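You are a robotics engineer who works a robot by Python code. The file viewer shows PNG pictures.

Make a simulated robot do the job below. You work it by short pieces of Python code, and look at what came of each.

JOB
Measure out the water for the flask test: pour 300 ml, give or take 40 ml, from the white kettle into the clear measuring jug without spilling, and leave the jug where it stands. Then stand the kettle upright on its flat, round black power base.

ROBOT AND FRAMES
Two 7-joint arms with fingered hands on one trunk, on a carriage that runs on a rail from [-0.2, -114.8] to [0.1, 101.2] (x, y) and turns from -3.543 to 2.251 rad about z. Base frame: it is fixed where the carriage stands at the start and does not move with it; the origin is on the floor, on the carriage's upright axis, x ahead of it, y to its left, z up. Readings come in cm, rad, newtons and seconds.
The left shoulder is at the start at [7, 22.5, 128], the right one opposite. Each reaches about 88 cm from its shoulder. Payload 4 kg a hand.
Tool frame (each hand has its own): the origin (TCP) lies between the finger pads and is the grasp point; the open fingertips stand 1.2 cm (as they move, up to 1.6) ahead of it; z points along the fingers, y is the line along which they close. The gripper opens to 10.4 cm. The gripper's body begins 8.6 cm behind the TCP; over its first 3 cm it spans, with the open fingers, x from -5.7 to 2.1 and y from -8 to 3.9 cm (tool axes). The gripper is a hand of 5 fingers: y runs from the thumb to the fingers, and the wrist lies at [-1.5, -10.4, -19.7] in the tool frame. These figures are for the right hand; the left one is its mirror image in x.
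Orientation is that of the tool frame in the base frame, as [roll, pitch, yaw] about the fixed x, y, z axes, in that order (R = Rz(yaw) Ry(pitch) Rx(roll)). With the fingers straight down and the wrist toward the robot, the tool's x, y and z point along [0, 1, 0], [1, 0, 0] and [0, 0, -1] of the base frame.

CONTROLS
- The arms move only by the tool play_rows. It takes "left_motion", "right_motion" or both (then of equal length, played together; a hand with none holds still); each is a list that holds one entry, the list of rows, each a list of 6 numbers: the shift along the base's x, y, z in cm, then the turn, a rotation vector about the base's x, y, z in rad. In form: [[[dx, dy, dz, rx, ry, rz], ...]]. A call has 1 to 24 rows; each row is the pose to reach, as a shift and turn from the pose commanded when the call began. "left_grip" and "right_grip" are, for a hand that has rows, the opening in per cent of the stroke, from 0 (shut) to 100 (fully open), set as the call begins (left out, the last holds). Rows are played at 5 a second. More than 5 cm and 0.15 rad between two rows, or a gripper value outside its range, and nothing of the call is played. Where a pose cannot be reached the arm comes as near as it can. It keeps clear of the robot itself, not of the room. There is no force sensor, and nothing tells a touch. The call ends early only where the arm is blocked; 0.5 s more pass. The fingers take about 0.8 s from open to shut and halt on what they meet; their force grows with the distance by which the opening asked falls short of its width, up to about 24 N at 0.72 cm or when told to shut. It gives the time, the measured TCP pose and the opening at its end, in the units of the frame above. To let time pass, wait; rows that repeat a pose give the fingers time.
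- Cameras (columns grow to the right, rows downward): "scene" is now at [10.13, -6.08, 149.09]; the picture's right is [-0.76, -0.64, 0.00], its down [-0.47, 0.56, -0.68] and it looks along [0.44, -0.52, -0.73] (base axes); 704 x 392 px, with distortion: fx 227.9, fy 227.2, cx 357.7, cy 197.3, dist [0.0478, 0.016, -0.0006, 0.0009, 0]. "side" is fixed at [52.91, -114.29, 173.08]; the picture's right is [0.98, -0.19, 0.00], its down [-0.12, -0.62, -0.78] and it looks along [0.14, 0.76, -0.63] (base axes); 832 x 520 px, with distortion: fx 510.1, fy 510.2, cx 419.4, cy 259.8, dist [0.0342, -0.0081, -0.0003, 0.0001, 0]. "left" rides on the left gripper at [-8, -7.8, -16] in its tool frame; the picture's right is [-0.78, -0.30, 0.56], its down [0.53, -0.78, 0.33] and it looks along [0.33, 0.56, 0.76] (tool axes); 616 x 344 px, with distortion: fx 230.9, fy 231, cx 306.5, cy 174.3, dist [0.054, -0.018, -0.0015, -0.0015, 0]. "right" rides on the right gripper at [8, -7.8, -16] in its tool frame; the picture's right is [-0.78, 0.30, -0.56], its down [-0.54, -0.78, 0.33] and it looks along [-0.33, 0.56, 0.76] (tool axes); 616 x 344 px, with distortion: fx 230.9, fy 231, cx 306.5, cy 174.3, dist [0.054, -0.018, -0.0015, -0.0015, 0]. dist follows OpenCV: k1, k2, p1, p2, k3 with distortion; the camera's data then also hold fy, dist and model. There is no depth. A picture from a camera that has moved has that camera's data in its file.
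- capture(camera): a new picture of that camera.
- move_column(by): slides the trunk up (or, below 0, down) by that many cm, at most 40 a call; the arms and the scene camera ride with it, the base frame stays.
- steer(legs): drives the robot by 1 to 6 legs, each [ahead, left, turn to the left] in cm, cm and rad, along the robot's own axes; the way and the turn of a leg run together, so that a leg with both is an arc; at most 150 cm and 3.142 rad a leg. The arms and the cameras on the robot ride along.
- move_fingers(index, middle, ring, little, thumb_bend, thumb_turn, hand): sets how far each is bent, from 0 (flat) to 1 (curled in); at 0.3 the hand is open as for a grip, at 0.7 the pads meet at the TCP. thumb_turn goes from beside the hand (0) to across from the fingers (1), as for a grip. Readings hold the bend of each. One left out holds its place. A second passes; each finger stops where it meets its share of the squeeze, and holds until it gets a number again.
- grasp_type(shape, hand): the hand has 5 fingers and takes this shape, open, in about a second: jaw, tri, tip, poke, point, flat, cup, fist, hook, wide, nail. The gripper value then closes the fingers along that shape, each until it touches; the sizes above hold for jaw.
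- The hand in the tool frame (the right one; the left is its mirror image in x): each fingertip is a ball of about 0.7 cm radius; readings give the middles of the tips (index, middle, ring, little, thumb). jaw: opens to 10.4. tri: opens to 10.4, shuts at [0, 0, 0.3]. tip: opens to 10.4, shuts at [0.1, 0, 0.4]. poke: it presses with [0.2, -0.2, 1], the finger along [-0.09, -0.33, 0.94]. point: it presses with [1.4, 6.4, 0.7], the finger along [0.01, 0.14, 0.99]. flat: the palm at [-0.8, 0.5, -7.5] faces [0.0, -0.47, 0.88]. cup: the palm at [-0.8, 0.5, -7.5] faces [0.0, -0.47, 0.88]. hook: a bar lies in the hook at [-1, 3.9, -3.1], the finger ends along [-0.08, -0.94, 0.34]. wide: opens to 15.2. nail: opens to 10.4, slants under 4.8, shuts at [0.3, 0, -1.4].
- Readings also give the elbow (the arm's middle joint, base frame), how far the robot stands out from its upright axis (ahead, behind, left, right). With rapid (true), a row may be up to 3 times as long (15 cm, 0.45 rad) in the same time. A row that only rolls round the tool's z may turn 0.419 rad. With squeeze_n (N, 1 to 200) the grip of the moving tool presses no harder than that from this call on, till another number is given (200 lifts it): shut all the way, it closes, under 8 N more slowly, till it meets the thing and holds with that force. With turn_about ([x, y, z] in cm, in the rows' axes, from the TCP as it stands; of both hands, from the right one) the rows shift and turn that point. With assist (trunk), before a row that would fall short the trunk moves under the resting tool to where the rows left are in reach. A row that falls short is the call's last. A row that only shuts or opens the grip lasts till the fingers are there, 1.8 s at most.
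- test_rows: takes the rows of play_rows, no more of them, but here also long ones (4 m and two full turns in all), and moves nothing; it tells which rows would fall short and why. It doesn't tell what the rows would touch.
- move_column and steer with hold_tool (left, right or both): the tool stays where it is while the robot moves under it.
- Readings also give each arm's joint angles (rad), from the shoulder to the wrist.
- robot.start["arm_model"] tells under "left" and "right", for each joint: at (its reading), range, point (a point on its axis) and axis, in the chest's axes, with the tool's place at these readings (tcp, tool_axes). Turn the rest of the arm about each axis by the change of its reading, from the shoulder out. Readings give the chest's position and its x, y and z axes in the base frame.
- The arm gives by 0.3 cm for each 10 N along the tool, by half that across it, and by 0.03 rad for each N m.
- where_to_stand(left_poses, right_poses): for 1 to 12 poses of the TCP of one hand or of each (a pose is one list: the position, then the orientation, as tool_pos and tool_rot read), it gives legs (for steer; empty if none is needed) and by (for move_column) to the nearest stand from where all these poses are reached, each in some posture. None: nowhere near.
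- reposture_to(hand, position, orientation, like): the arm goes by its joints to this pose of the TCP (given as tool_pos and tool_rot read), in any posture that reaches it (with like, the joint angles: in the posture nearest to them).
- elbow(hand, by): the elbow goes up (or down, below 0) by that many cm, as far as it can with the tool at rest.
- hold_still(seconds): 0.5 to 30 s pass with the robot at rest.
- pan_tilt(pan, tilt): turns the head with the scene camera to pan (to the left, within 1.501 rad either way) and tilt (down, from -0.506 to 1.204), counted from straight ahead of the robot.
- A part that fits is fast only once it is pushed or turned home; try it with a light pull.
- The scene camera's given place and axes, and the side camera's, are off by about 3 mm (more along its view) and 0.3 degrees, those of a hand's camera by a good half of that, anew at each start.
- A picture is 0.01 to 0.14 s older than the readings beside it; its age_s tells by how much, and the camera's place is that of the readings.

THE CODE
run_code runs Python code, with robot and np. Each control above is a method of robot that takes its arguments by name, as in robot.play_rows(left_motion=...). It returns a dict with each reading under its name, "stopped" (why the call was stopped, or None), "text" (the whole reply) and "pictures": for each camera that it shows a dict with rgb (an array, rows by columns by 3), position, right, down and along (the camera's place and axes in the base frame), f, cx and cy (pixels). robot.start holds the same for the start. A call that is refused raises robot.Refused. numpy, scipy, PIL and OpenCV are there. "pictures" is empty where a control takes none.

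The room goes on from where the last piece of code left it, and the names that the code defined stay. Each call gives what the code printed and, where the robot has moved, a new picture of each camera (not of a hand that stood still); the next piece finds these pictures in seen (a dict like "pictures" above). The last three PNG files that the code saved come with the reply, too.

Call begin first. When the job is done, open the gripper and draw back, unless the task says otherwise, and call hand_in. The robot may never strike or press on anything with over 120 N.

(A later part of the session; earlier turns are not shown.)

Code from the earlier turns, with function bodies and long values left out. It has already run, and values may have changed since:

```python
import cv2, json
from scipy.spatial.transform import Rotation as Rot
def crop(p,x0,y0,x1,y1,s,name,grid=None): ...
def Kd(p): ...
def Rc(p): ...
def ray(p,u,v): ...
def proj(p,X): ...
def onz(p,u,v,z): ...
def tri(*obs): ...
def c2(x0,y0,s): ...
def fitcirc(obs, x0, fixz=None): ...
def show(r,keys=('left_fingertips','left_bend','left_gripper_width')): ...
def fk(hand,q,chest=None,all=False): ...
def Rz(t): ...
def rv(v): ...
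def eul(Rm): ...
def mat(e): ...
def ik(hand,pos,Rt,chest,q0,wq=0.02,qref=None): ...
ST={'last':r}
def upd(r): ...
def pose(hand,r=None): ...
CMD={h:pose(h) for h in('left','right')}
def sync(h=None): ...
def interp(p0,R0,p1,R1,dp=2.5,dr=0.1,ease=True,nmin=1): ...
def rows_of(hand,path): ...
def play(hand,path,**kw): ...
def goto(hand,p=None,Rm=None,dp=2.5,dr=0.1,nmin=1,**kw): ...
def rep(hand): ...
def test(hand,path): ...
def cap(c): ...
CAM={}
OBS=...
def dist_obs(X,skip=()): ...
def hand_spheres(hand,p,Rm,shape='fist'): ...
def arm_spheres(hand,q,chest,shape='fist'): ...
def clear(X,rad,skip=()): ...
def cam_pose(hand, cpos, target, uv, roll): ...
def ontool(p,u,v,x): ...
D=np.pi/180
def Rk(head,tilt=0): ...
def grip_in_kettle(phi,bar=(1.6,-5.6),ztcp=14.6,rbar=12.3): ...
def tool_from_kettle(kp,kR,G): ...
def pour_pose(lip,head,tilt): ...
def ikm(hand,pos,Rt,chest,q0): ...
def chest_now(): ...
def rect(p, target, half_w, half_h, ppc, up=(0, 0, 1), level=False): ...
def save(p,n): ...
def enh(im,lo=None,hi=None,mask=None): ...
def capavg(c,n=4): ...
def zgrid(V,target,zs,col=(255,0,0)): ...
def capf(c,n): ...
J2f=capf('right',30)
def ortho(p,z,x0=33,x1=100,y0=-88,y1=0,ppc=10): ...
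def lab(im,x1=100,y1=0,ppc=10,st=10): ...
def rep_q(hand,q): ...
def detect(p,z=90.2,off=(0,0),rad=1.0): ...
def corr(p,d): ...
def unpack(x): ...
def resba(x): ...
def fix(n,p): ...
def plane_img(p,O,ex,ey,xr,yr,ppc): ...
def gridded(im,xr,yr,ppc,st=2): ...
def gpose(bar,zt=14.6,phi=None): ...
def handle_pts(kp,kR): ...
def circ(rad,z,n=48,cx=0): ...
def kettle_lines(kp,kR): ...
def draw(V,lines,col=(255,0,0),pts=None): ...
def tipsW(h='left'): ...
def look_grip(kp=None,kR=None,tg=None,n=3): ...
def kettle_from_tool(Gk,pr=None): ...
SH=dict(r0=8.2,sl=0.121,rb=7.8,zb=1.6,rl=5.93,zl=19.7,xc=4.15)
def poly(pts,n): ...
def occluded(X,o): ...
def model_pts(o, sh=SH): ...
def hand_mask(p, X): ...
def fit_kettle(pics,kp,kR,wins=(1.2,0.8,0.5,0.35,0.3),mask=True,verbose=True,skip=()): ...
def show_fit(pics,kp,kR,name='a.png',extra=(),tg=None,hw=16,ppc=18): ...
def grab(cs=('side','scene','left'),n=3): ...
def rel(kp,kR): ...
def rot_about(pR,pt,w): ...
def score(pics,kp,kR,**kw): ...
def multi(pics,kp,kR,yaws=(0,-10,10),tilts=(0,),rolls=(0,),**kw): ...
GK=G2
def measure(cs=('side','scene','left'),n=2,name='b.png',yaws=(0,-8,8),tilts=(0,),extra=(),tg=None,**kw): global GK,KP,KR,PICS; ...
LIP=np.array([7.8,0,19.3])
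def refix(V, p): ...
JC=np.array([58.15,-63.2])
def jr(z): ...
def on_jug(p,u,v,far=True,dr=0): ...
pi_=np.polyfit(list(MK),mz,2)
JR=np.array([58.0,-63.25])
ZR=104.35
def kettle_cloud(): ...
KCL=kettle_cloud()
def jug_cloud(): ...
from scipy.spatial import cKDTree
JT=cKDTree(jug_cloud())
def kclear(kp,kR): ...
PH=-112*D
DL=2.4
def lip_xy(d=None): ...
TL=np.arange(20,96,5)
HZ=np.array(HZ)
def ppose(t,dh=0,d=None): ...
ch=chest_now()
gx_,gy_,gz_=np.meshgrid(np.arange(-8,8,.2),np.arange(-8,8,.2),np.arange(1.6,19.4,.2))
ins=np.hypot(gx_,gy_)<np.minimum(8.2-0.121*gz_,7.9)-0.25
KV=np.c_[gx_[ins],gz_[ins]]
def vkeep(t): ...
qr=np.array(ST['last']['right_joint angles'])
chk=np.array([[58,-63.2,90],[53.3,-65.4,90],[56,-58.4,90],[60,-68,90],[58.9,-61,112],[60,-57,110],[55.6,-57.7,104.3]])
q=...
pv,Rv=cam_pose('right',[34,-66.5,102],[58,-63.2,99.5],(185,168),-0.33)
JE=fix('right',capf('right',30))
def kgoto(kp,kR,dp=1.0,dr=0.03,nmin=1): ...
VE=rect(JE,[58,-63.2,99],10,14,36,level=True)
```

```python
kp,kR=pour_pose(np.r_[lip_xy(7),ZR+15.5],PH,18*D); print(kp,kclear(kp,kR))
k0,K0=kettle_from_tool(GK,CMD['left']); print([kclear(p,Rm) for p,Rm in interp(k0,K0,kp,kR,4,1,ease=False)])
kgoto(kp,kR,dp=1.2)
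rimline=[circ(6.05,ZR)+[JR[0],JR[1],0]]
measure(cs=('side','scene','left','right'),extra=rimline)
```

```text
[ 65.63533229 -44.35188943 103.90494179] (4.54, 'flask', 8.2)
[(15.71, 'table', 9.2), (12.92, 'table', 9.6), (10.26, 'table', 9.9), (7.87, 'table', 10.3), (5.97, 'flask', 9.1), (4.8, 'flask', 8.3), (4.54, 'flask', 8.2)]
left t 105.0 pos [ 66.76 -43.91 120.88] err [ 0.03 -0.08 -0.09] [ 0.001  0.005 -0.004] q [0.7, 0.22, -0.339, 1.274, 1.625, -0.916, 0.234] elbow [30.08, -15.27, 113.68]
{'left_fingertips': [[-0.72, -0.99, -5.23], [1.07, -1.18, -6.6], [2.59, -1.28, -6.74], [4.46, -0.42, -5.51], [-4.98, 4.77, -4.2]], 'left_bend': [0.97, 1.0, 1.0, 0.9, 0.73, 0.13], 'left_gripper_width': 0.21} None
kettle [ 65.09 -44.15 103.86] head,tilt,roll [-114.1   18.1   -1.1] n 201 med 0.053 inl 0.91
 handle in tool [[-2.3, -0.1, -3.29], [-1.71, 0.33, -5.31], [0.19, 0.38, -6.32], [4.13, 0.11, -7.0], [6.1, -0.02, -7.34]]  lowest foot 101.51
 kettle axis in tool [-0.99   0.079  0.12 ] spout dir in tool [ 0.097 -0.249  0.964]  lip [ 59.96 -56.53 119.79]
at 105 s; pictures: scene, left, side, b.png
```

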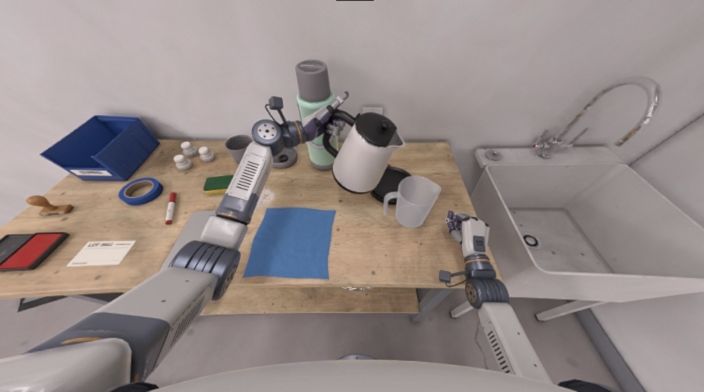

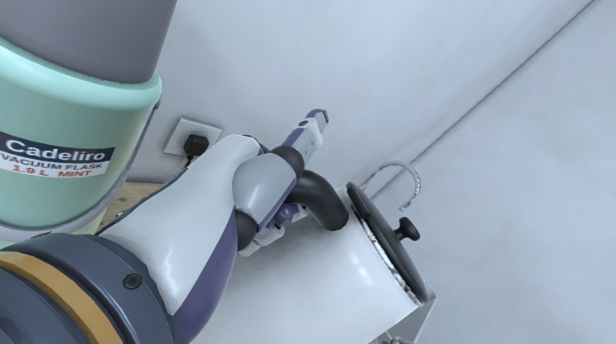

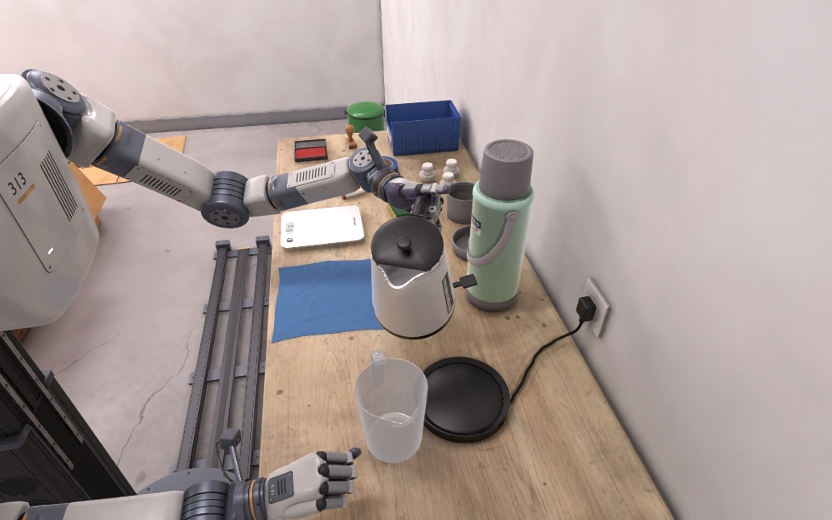

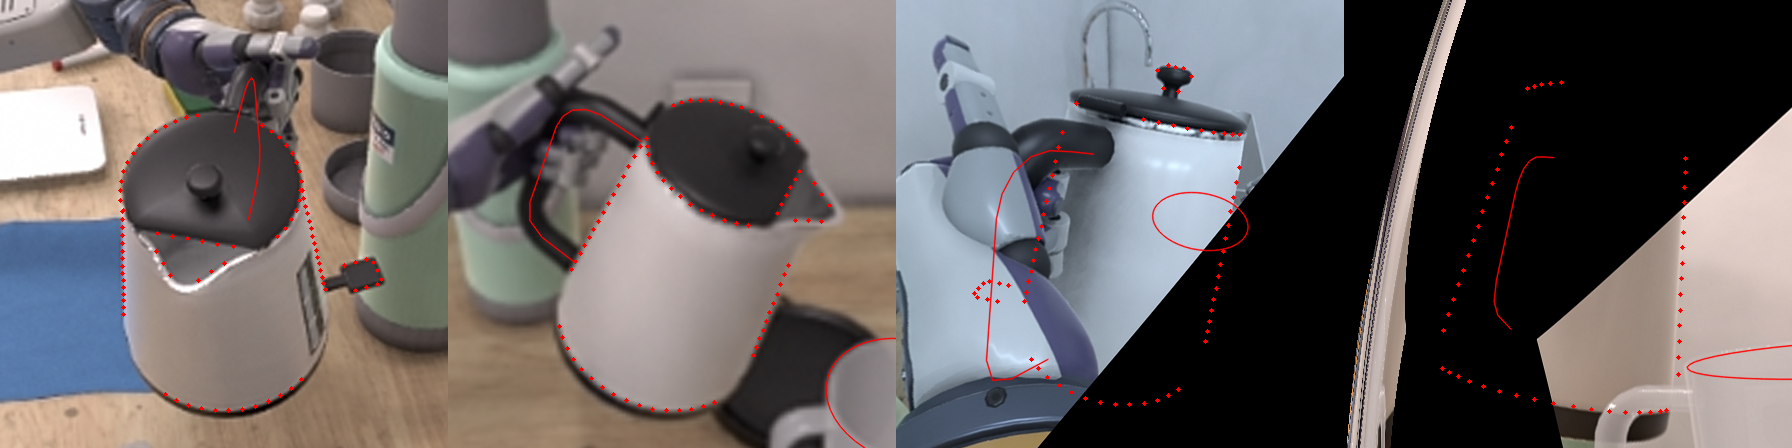

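```python
SE=fix('side',capf('side',8)); CE=fix('scene',capf('scene',8))
def u8(x): return np.clip(x,0,255).astype('u1')
def look_jug(n=4,name='a.png'):
    global JN,SN
    JN=fix('right',capf('right',n)); SN=fix('side',capf('side',2)); CN=fix('scene',capf('scene',2))
    V=rect(JN,[58,-63.2,99],9,13.5,30,level=True); V0=rect(JE,[58,-63.2,99],9,13.5,30,level=True)
    A=u8(V['rgb']); df=V['rgb']-V0['rgb']; df-=np.median(df[500:700,200:340],axis=(0,1)).mean()*0; B=u8(128+6*df)
    for ml in(0,100,200,260,300,340):
        z=np.polyval(pi_,ml); d=V['position'][:2]-JC; d/=np.linalg.norm(d); u,v=proj(V,np.r_[JC+d*(jr(z)-0.2),z])[0]
        for im in(A,B): cv2.line(im,(int(u)-12,int(v)),(int(u)+12,int(v)),(255,0,0),1); cv2.putText(im,str(ml),(int(u)+15,int(v)+4),0,0.35,(255,0,0),1)
    W=u8(rect(SN,[58,-62.5,101],9,13.5,30)['rgb']); Cc=u8(rect(CN,[58,-62.5,101],9,13.5,30)['rgb'])
    save(np.hstack([A,B,W,Cc]),name)
TNOW=None
def tilt_to(t,dh=0.3,rate=1.0,d=None):
    # along the pour path from the commanded tilt to t, rate in degrees a row
    k0,K0=kettle_from_tool(GK,CMD['left']); t0=Rot.from_matrix(K0).as_euler('ZYX')[1]/D
    kp0,kR0=ppose(t0,dh,d); dl=(k0+K0@LIP)-(kp0+kR0@LIP); w=Rot.from_matrix(K0@kR0.T).as_rotvec()
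    n=max(2,int(np.ceil(1.4*max(abs(t-t0)/rate,np.linalg.norm(dl)/0.5,np.linalg.norm(w)/0.02)))); path=[]
    for i in range(1,n+1):
        s=i/n; s=s*s*(3-2*s); kp,kR=ppose(t0+(t-t0)*s,dh,d); lp=kp+kR@LIP+dl*(1-s); kR=rv(w*(1-s))@kR
        path.append(tool_from_kettle(lp-kR@LIP,kR,GK))
    r=play('left',path); rep('left'); show(r); return r
kp,kR=ppose(27,1.5); k0,K0=kettle_from_tool(GK,CMD['left']); print([kclear(p,Rm) for p,Rm in interp(k0,K0,kp,kR,1,1,ease=False)])
kgoto(kp,kR,dp=0.7)
tilt_to(32,dh=1.0)
measure(extra=rimline); print(kclear(KP,KR)); look_jug()
```

```text
[(3.76, 'base', 8.7), (3.1, 'base', 7.9), (2.42, 'base', 7.1), (1.7, 'base', 6.4)]
left t 107.7 pos [ 65.03 -48.67 118.92] err [-0.14 -0.15 -0.07] [-0.002  0.003 -0.002] q [0.679, 0.213, -0.466, 1.388, 1.431, -0.798, 0.325] elbow [29.34, -15.62, 113.2]
{'left_fingertips': [[-0.71, -1.04, -5.23], [1.07, -1.18, -6.6], [2.67, -1.29, -6.74], [4.46, -0.42, -5.51], [-4.99, 4.91, -4.16]], 'left_bend': [0.97, 1.0, 1.0, 0.9, 0.73, 0.13], 'left_gripper_width': 0.19} None
left t 109.6 pos [ 65.06 -48.94 116.86] err [ 0.02 -0.11 -0.07] [0.    0.001 0.002] q [0.679, 0.222, -0.503, 1.386, 1.372, -0.791, 0.311] elbow [29.11, -15.52, 113.11]
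{'left_fingertips': [[-0.71, -1.04, -5.23], [1.07, -1.18, -6.6], [2.67, -1.29, -6.74], [4.44, -0.53, -5.59], [-5.02, 4.83, -4.18]], 'left_bend': [0.97, 1.0, 1.0, 0.91, 0.73, 0.13], 'left_gripper_width': 0.18} None
kettle [ 64.58 -45.53 100.11] head,tilt,roll [-114.    31.3   -1.2] n 183 med 0.06 inl 0.89
 handle in tool [[-2.36, -0.35, -3.34], [-1.73, 0.14, -5.34], [0.18, 0.19, -6.33], [4.13, -0.08, -6.96], [6.1, -0.22, -7.27]]  lowest foot 96.16
 kettle axis in tool [-0.991  0.083  0.11 ] spout dir in tool [ 0.083 -0.277  0.957]  lip [ 58.17 -60.94 112.55]
(1.14, 'base', 4.0)
at 110 s; pictures: scene, left, side, b.png
```

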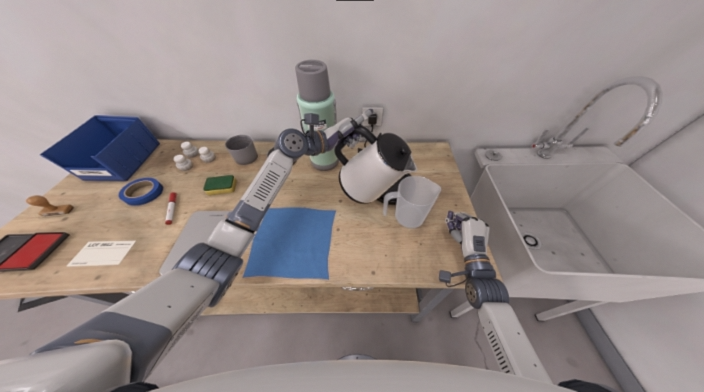

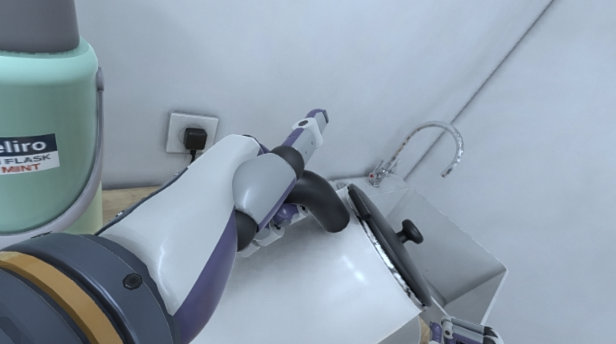

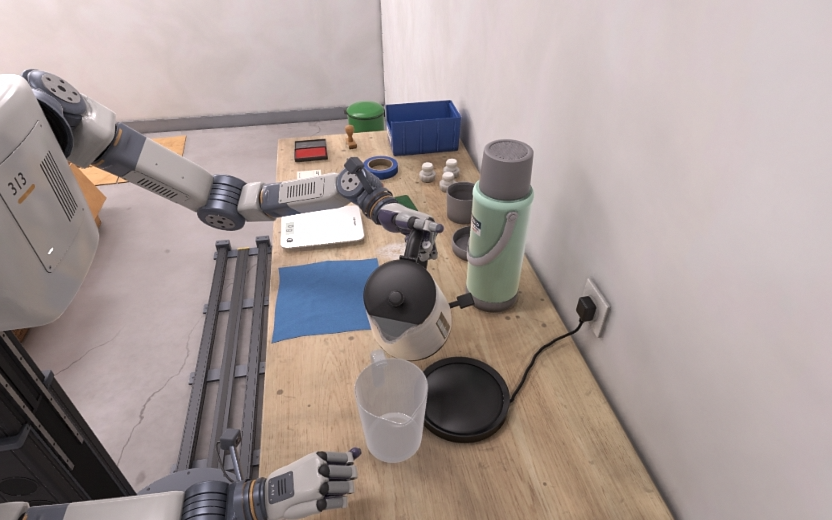

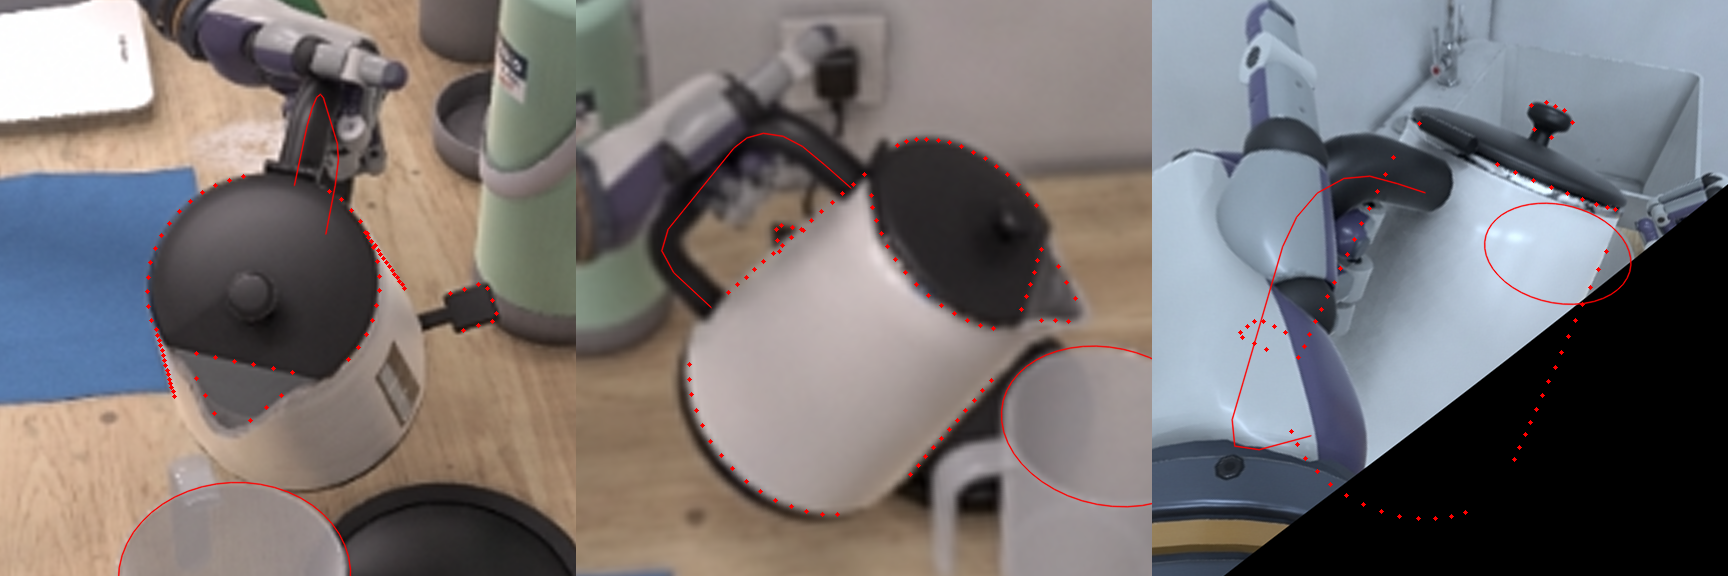

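```python
def look_jug(n=4,name='a.png'):
    global JN,SN,CN
    JN=fix('right',capf('right',n)); SN=fix('side',capf('side',2)); CN=fix('scene',capf('scene',2))
    V=rect(JN,[58,-63.2,99],8,13.5,28,level=True); V0=rect(JE,[58,-63.2,99],8,13.5,28,level=True)
    A=u8(V['rgb']); df=V['rgb']-V0['rgb']; B=u8(128+6*df)
    for ml in(0,100,200,260,300,340):
        z=np.polyval(pi_,ml); d=V['position'][:2]-JC; d/=np.linalg.norm(d); u,v=proj(V,np.r_[JC+d*(jr(z)-0.2),z])[0]
        for im in(A,B): cv2.line(im,(int(u)-12,int(v)),(int(u)+12,int(v)),(255,0,0),1); cv2.putText(im,str(ml),(int(u)+15,int(v)+4),0,0.35,(255,0,0),1)
    W=u8(rect(SN,[58,-62.5,101],8,13.5,28)['rgb']); Cc=u8(rect(CN,[58,-62.5,101],8,13.5,28)['rgb'])
    save(np.hstack([A,B,W,Cc]),name)
tilt_to(39,dh=1.0,rate=0.7); upd(robot.hold_still(seconds=1))
measure(extra=rimline); print(kclear(KP,KR)); look_jug()
```

```text
left t 113.1 pos [ 65.11 -49.55 116.12] err [-0.06 -0.06 -0.05] [0.001 0.    0.001] q [0.698, 0.234, -0.557, 1.426, 1.22, -0.771, 0.368] elbow [29.38, -15.04, 113.7]
{'left_fingertips': [[-0.69, -1.08, -5.37], [1.07, -1.18, -6.6], [2.56, -1.3, -6.83], [4.3, -0.55, -5.64], [-5.02, 4.83, -4.18]], 'left_bend': [0.98, 1.0, 1.0, 0.91, 0.73, 0.13], 'left_gripper_width': 0.19} None
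kettle [ 65.31 -43.81 100.01] head,tilt,roll [-114.1   39.6   -2.6] n 174 med 0.082 inl 0.74
 handle in tool [[-2.43, -0.18, -3.37], [-1.83, 0.35, -5.37], [0.08, 0.39, -6.38], [4.0, 0.05, -7.08], [5.97, -0.12, -7.43]]  lowest foot 95.17
 kettle axis in tool [-0.987  0.1    0.127] spout dir in tool [ 0.092 -0.305  0.948]  lip [ 58.64 -60.87 109.9 ]
(1.65, 'base', 3.2)
at 114 s; pictures: scene, left, side, b.png, a.png
```

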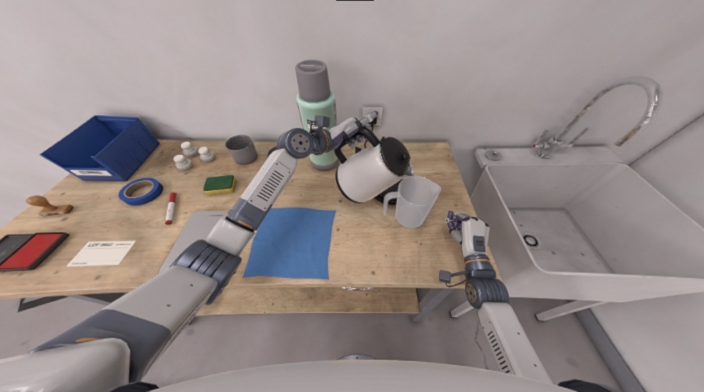

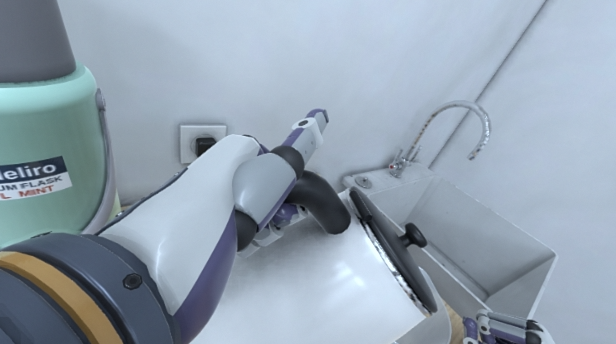

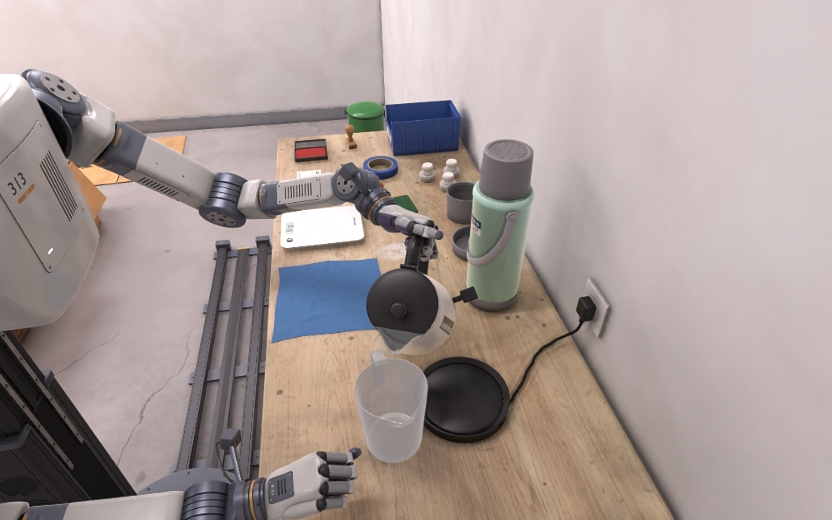

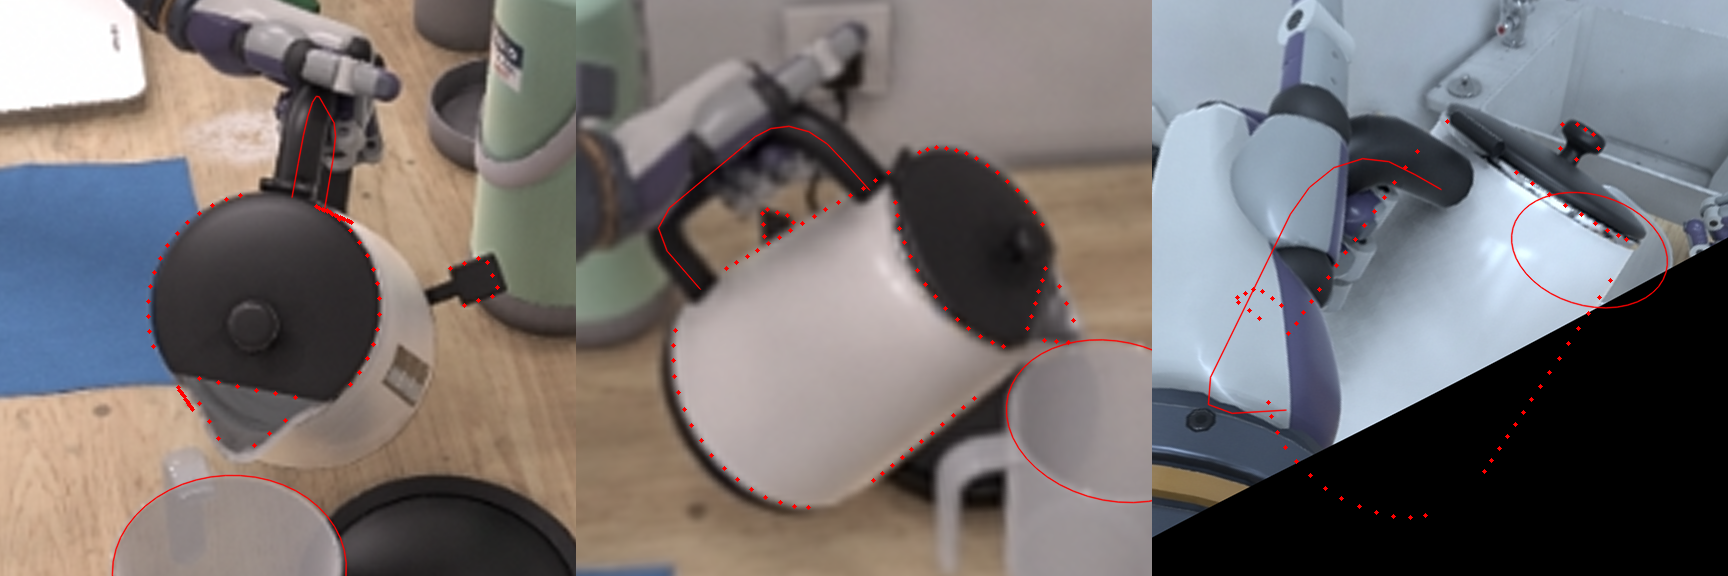

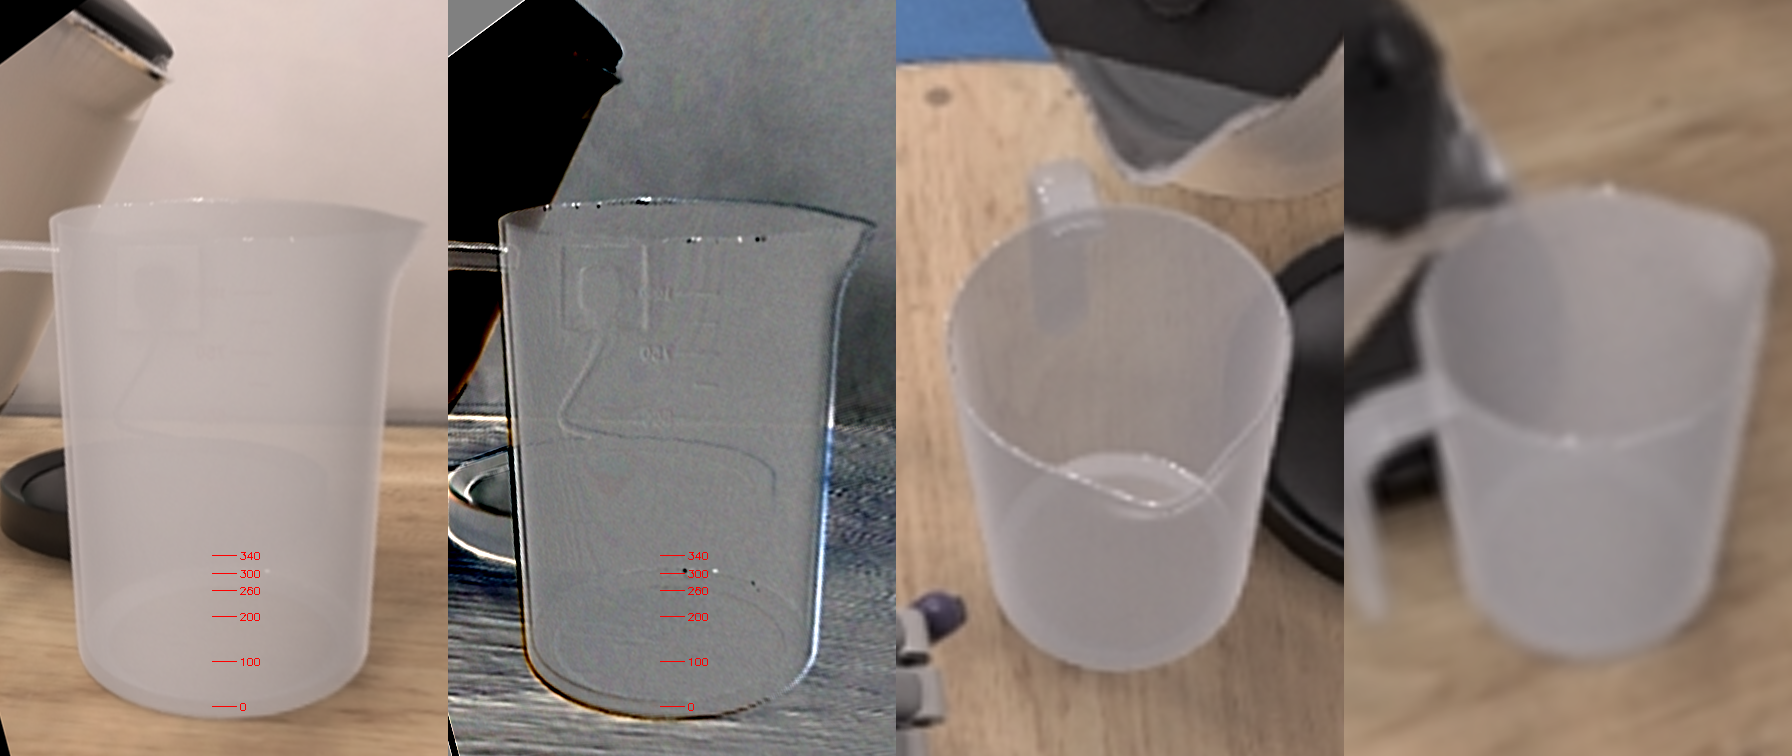

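```python
def region(p,pts):
    m=np.zeros(p['rgb'].shape[:2],'u1'); cv2.fillConvexPoly(m,cv2.convexHull(proj(p,pts).astype(np.int32)),1); return m>0
J3=np.r_[JC,0]
mR=region(JE,np.vstack([circ(4.3,90.3)+J3,circ(4.3,93)+J3])); mS=region(SE,np.vstack([circ(4.0,90.5)+J3,circ(4.0,92)+J3]))
def change(p,p0,m):
    d=cv2.GaussianBlur(p['rgb'].astype('f4')-p0['rgb'],(0,0),1.2)[m]; return d.mean(0).round(1).tolist(),round(float(np.abs(d-np.median(d,0)).max()),1)
JP,SP=JN,SN; LOG=[]; spv=[]
def spout_view(p): return u8(rect(p,kettle_from_tool(GK)[0]+kettle_from_tool(GK)[1]@[5.5,0,19.3],5,5,30)['rgb'])
spv.append(spout_view(SN))
for t in (41,43,45):
    tilt_to(t,dh=0.8,rate=0.5); upd(robot.hold_still(seconds=1.2))
    JN=fix('right',capf('right',3)); SN=fix('side',capf('side',3)); cr,cs=change(JN,JP,mR),change(SN,SP,mS); print(t,cr,cs); spv.append(spout_view(SN))
    if cr[1]>4 or cs[1]>5: break
    JP,SP=JN,SN
save(np.hstack(spv),'c.png'); measure(extra=rimline); print(kclear(KP,KR)); look_jug()
```

```text
left t 115.3 pos [ 65.18 -49.74 115.87] err [ 0.12 -0.01 -0.06] [-0.002  0.001 -0.   ] q [0.684, 0.232, -0.56, 1.438, 1.206, -0.74, 0.34] elbow [29.17, -15.38, 112.97]
{'left_fingertips': [[-0.72, -1.05, -5.53], [1.07, -1.18, -6.6], [2.74, -1.37, -6.9], [4.32, -0.6, -5.63], [-5.02, 4.83, -4.18]], 'left_bend': [0.98, 1.0, 1.0, 0.91, 0.73, 0.13], 'left_gripper_width': 0.19} None
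41 ([3.5999999046325684, 3.4000000953674316, 3.299999952316284], 4.4) ([-0.30000001192092896, -0.30000001192092896, -0.30000001192092896], 2.6)
kettle [ 65.95 -44.07  99.86] head,tilt,roll [-113.    40.5    1. ] n 170 med 0.06 inl 0.86
 handle in tool [[-2.49, -0.43, -3.44], [-1.86, 0.14, -5.42], [0.05, 0.24, -6.4], [4.0, 0.0, -7.03], [5.97, -0.12, -7.35]]  lowest foot 94.93
 kettle axis in tool [-0.991  0.076  0.112] spout dir in tool [ 0.082 -0.316  0.945]  lip [ 58.43 -60.94 109.48]
(1.59, 'base', 2.9)
at 116 s; pictures: scene, side, c.png, b.png, a.png
```

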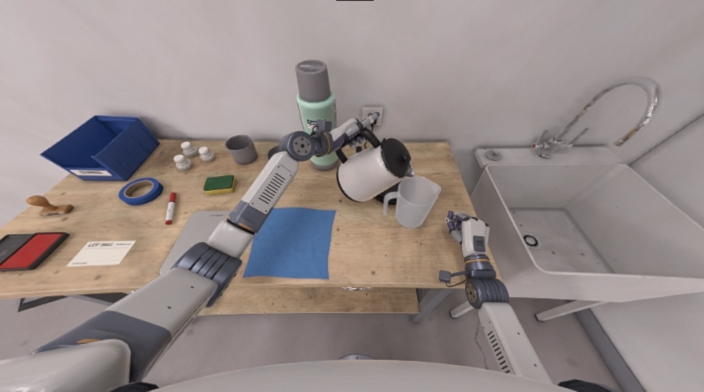

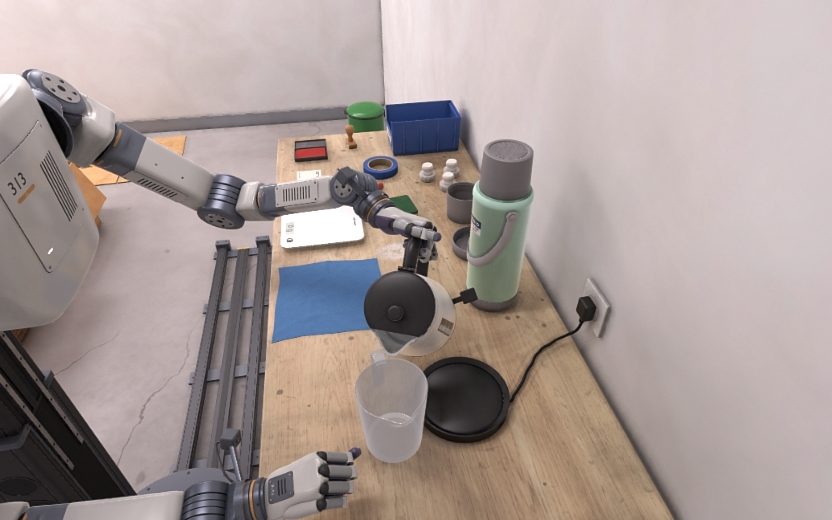

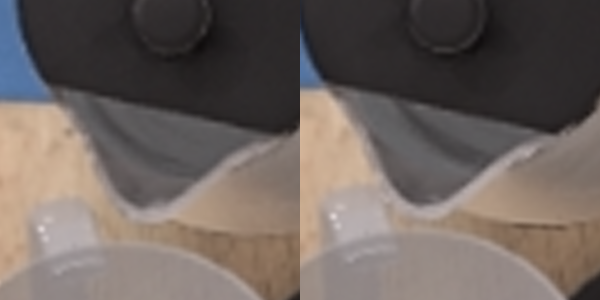

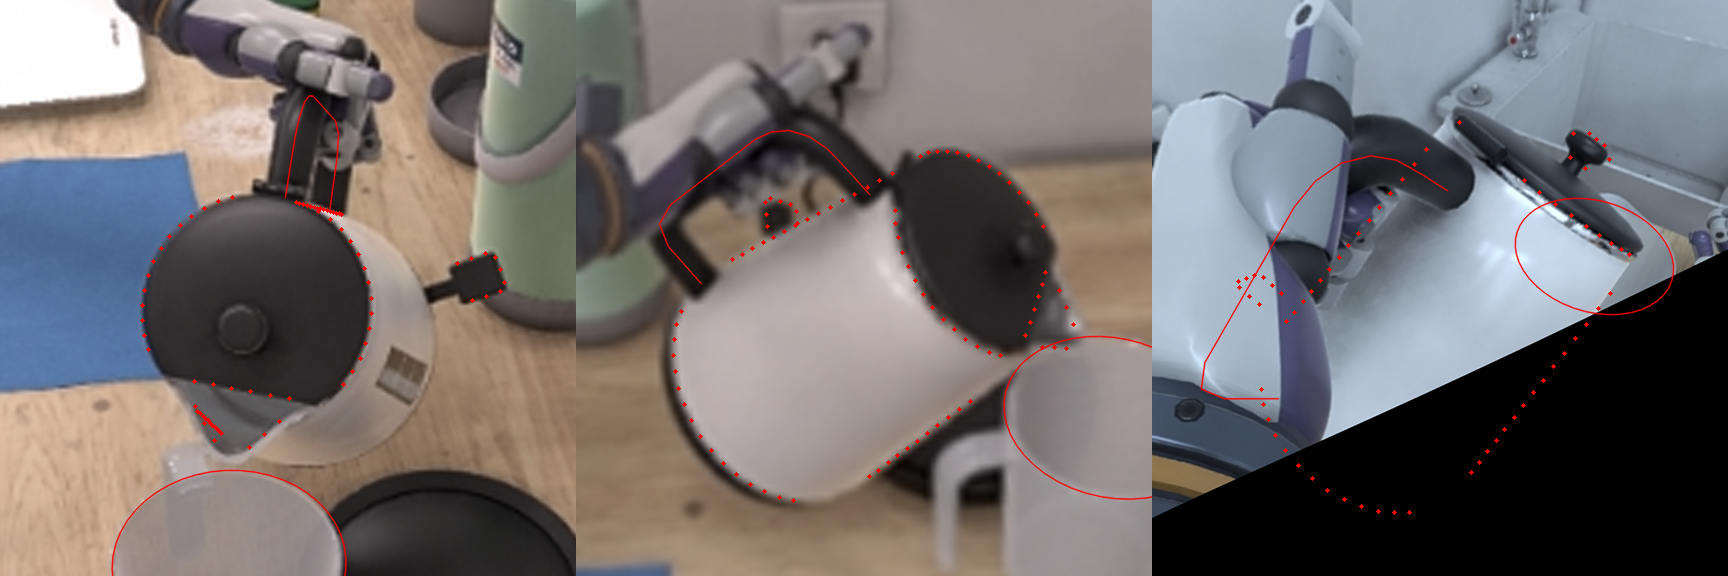

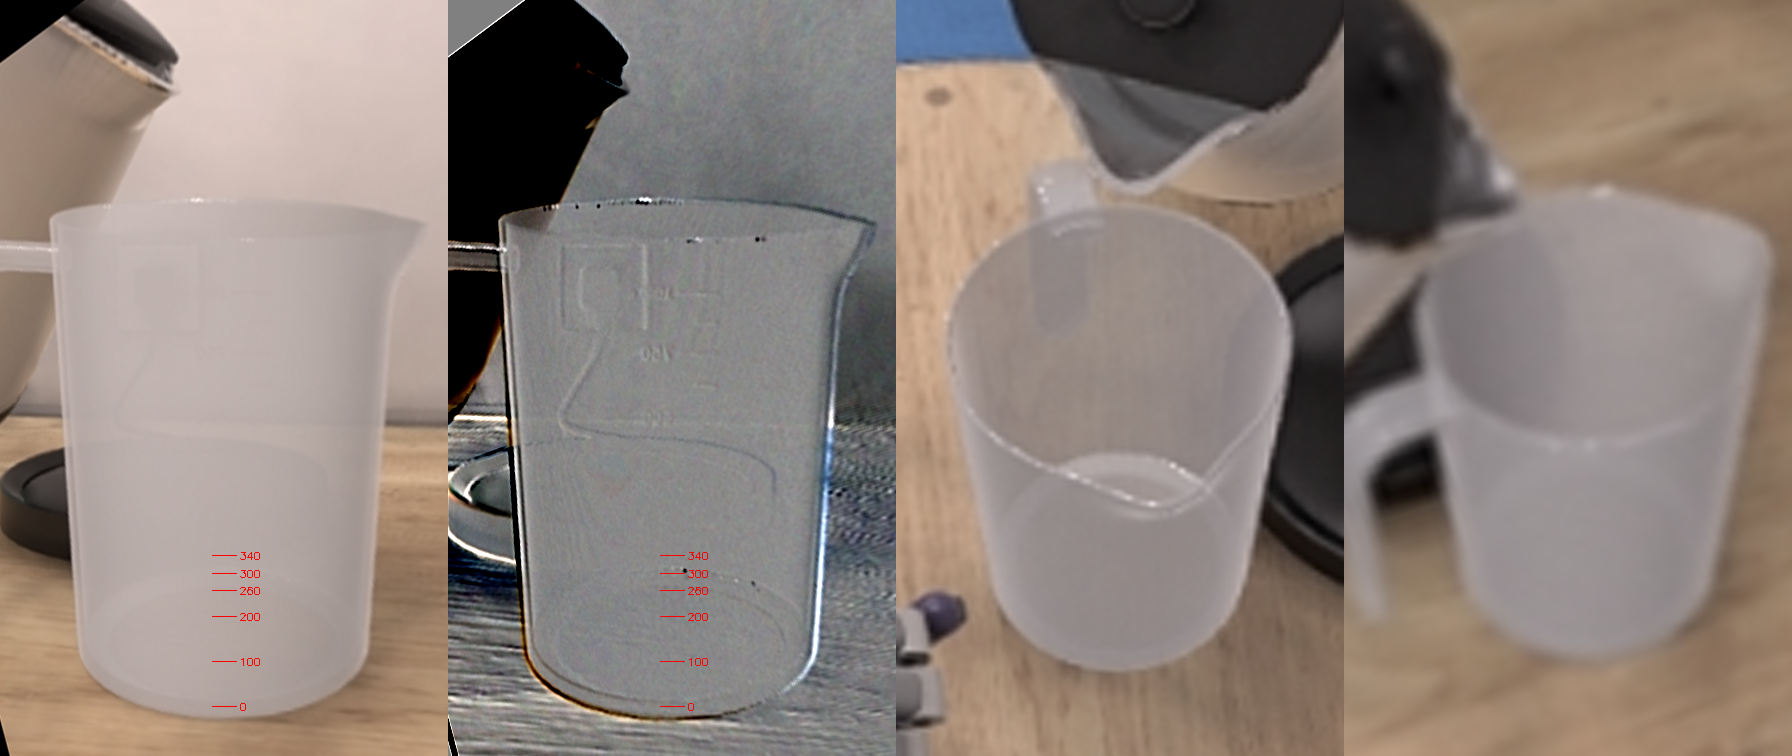

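```python
_mp=model_pts
def model_pts(o,sh=SH):
    P,T,Gs=_mp(o,sh); Dh=np.hypot(o[0],o[1]); cs=(sh['r0']-sh['sl']*o[2])/Dh
    if cs<-0.1 and o[2]>60:
        k=Gs!='body' if cs<-0.6 else np.ones(len(P),bool); P,T,Gs=P[k],T[k],Gs[k]
        th=np.arange(0,2*np.pi,np.pi/24); cT=np.c_[-np.sin(th),np.cos(th),0*th]; u=np.c_[np.cos(th),np.sin(th),0*th]
        if o[2]/np.linalg.norm(o)>0.93:
            Q=u*7.9+[0,0,2.3]; v=o-Q; v/=np.linalg.norm(v,axis=1)[:,None]; k=((v*u).sum(1)>-0.05)&((v*u).sum(1)<0.3)&(np.cos(th)<0.85)
            kk=Gs!='band'; P,T,Gs=np.vstack([P[kk],Q[k]]),np.vstack([T[kk],cT[k]]),np.r_[Gs[kk],['foot']*k.sum()]
    return P,T,Gs
def change(p,p0,m):
    d=cv2.GaussianBlur(p['rgb'].astype('f4')-p0['rgb'],(0,0),1.2)[m]; return [round(float(x),1) for x in d.mean(0)],round(float(np.percentile(np.abs(d-np.median(d,0)),97)),1)
JP,SP=JN,SN; spv=[spout_view(SN)]
for t in (43,45,47,49):
    tilt_to(t,dh=0.7,rate=0.5); upd(robot.hold_still(seconds=1.2))
    JN=fix('right',capf('right',3)); SN=fix('side',capf('side',3)); cr,cs=change(JN,JP,mR),change(SN,SP,mS); print(t,cr,cs); spv.append(spout_view(SN))
    if cr[1]>2 or cs[1]>3: break
    JP,SP=JN,SN
save(np.hstack(spv),'c.png'); measure(extra=rimline); print(kclear(KP,KR)); look_jug()
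```

```text
left t 118.3 pos [ 65.28 -49.9  115.91] err [0.04 0.05 0.  ] [-0.003  0.004 -0.003] q [0.695, 0.23, -0.579, 1.459, 1.105, -0.749, 0.426] elbow [29.68, -15.48, 113.57]
{'left_fingertips': [[-0.64, -1.2, -5.5], [1.07, -1.18, -6.6], [2.79, -1.37, -6.97], [4.32, -0.6, -5.63], [-5.02, 4.83, -4.18]], 'left_bend': [0.99, 1.0, 1.0, 0.91, 0.73, 0.13], 'left_gripper_width': 0.19} None
43 ([-3.8, -3.5, -3.5], 0.6) ([0.2, 0.3, 0.3], 0.9)
left t 121.0 pos [ 65.05 -50.2  116.08] err [-0.1  -0.02  0.05] [0.002 0.003 0.001] q [0.702, 0.232, -0.592, 1.478, 1.052, -0.761, 0.454] elbow [29.52, -15.49, 113.59]
{'left_fingertips': [[-0.64, -1.2, -5.5], [1.07, -1.18, -6.6], [2.79, -1.37, -6.97], [4.32, -0.6, -5.63], [-5.02, 4.83, -4.18]], 'left_bend': [0.99, 1.0, 1.0, 0.91, 0.73, 0.13], 'left_gripper_width': 0.19} None
45 ([7.0, 6.6, 6.4], 0.8) ([-0.0, -0.0, 0.0], 0.5)
left t 123.9 pos [ 65.   -50.54 116.12] err [-0.05 -0.12 -0.1 ] [-0.001  0.006  0.002] q [0.712, 0.23, -0.604, 1.491, 1.012, -0.778, 0.48] elbow [29.89, -15.7, 113.71]
{'left_fingertips': [[-0.69, -1.25, -5.53], [1.07, -1.18, -6.6], [2.54, -1.46, -7.02], [4.32, -0.6, -5.63], [-5.02, 4.83, -4.18]], 'left_bend': [0.99, 1.0, 1.0, 0.91, 0.73, 0.13], 'left_gripper_width': 0.19} None
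47 ([-9.6, -9.0, -8.8], 1.0) ([0.1, 0.0, 0.1], 0.6)
left t 126.7 pos [ 64.91 -50.77 116.46] err [-0.04 -0.09  0.07] [0.002 0.004 0.004] q [0.723, 0.227, -0.616, 1.506, 0.963, -0.796, 0.506] elbow [30.01, -15.24, 114.19]
{'left_fingertips': [[-0.69, -1.25, -5.53], [1.07, -1.18, -6.6], [2.54, -1.46, -7.02], [4.32, -0.6, -5.63], [-5.02, 4.83, -4.18]], 'left_bend': [0.99, 1.0, 1.0, 0.91, 0.73, 0.13], 'left_gripper_width': 0.19} None
49 ([11.7, 11.0, 10.7], 1.1) ([-0.0, -0.0, -0.1], 0.6)
kettle [ 66.1  -42.91 101.26] head,tilt,roll [-111.4   48.4    0. ] n 194 med 0.061 inl 0.79
 handle in tool [[-2.33, -0.51, -3.46], [-1.69, 0.05, -5.44], [0.24, 0.14, -6.4], [4.19, -0.12, -7.0], [6.16, -0.25, -7.3]]  lowest foot 95.58
 kettle axis in tool [-0.991  0.08   0.103] spout dir in tool [ 0.074 -0.31   0.948]  lip [ 58.92 -61.16 108.24]
(1.66, 'base', 3.9)
at 128 s; pictures: scene, left, side, c.png, b.png, a.png
```

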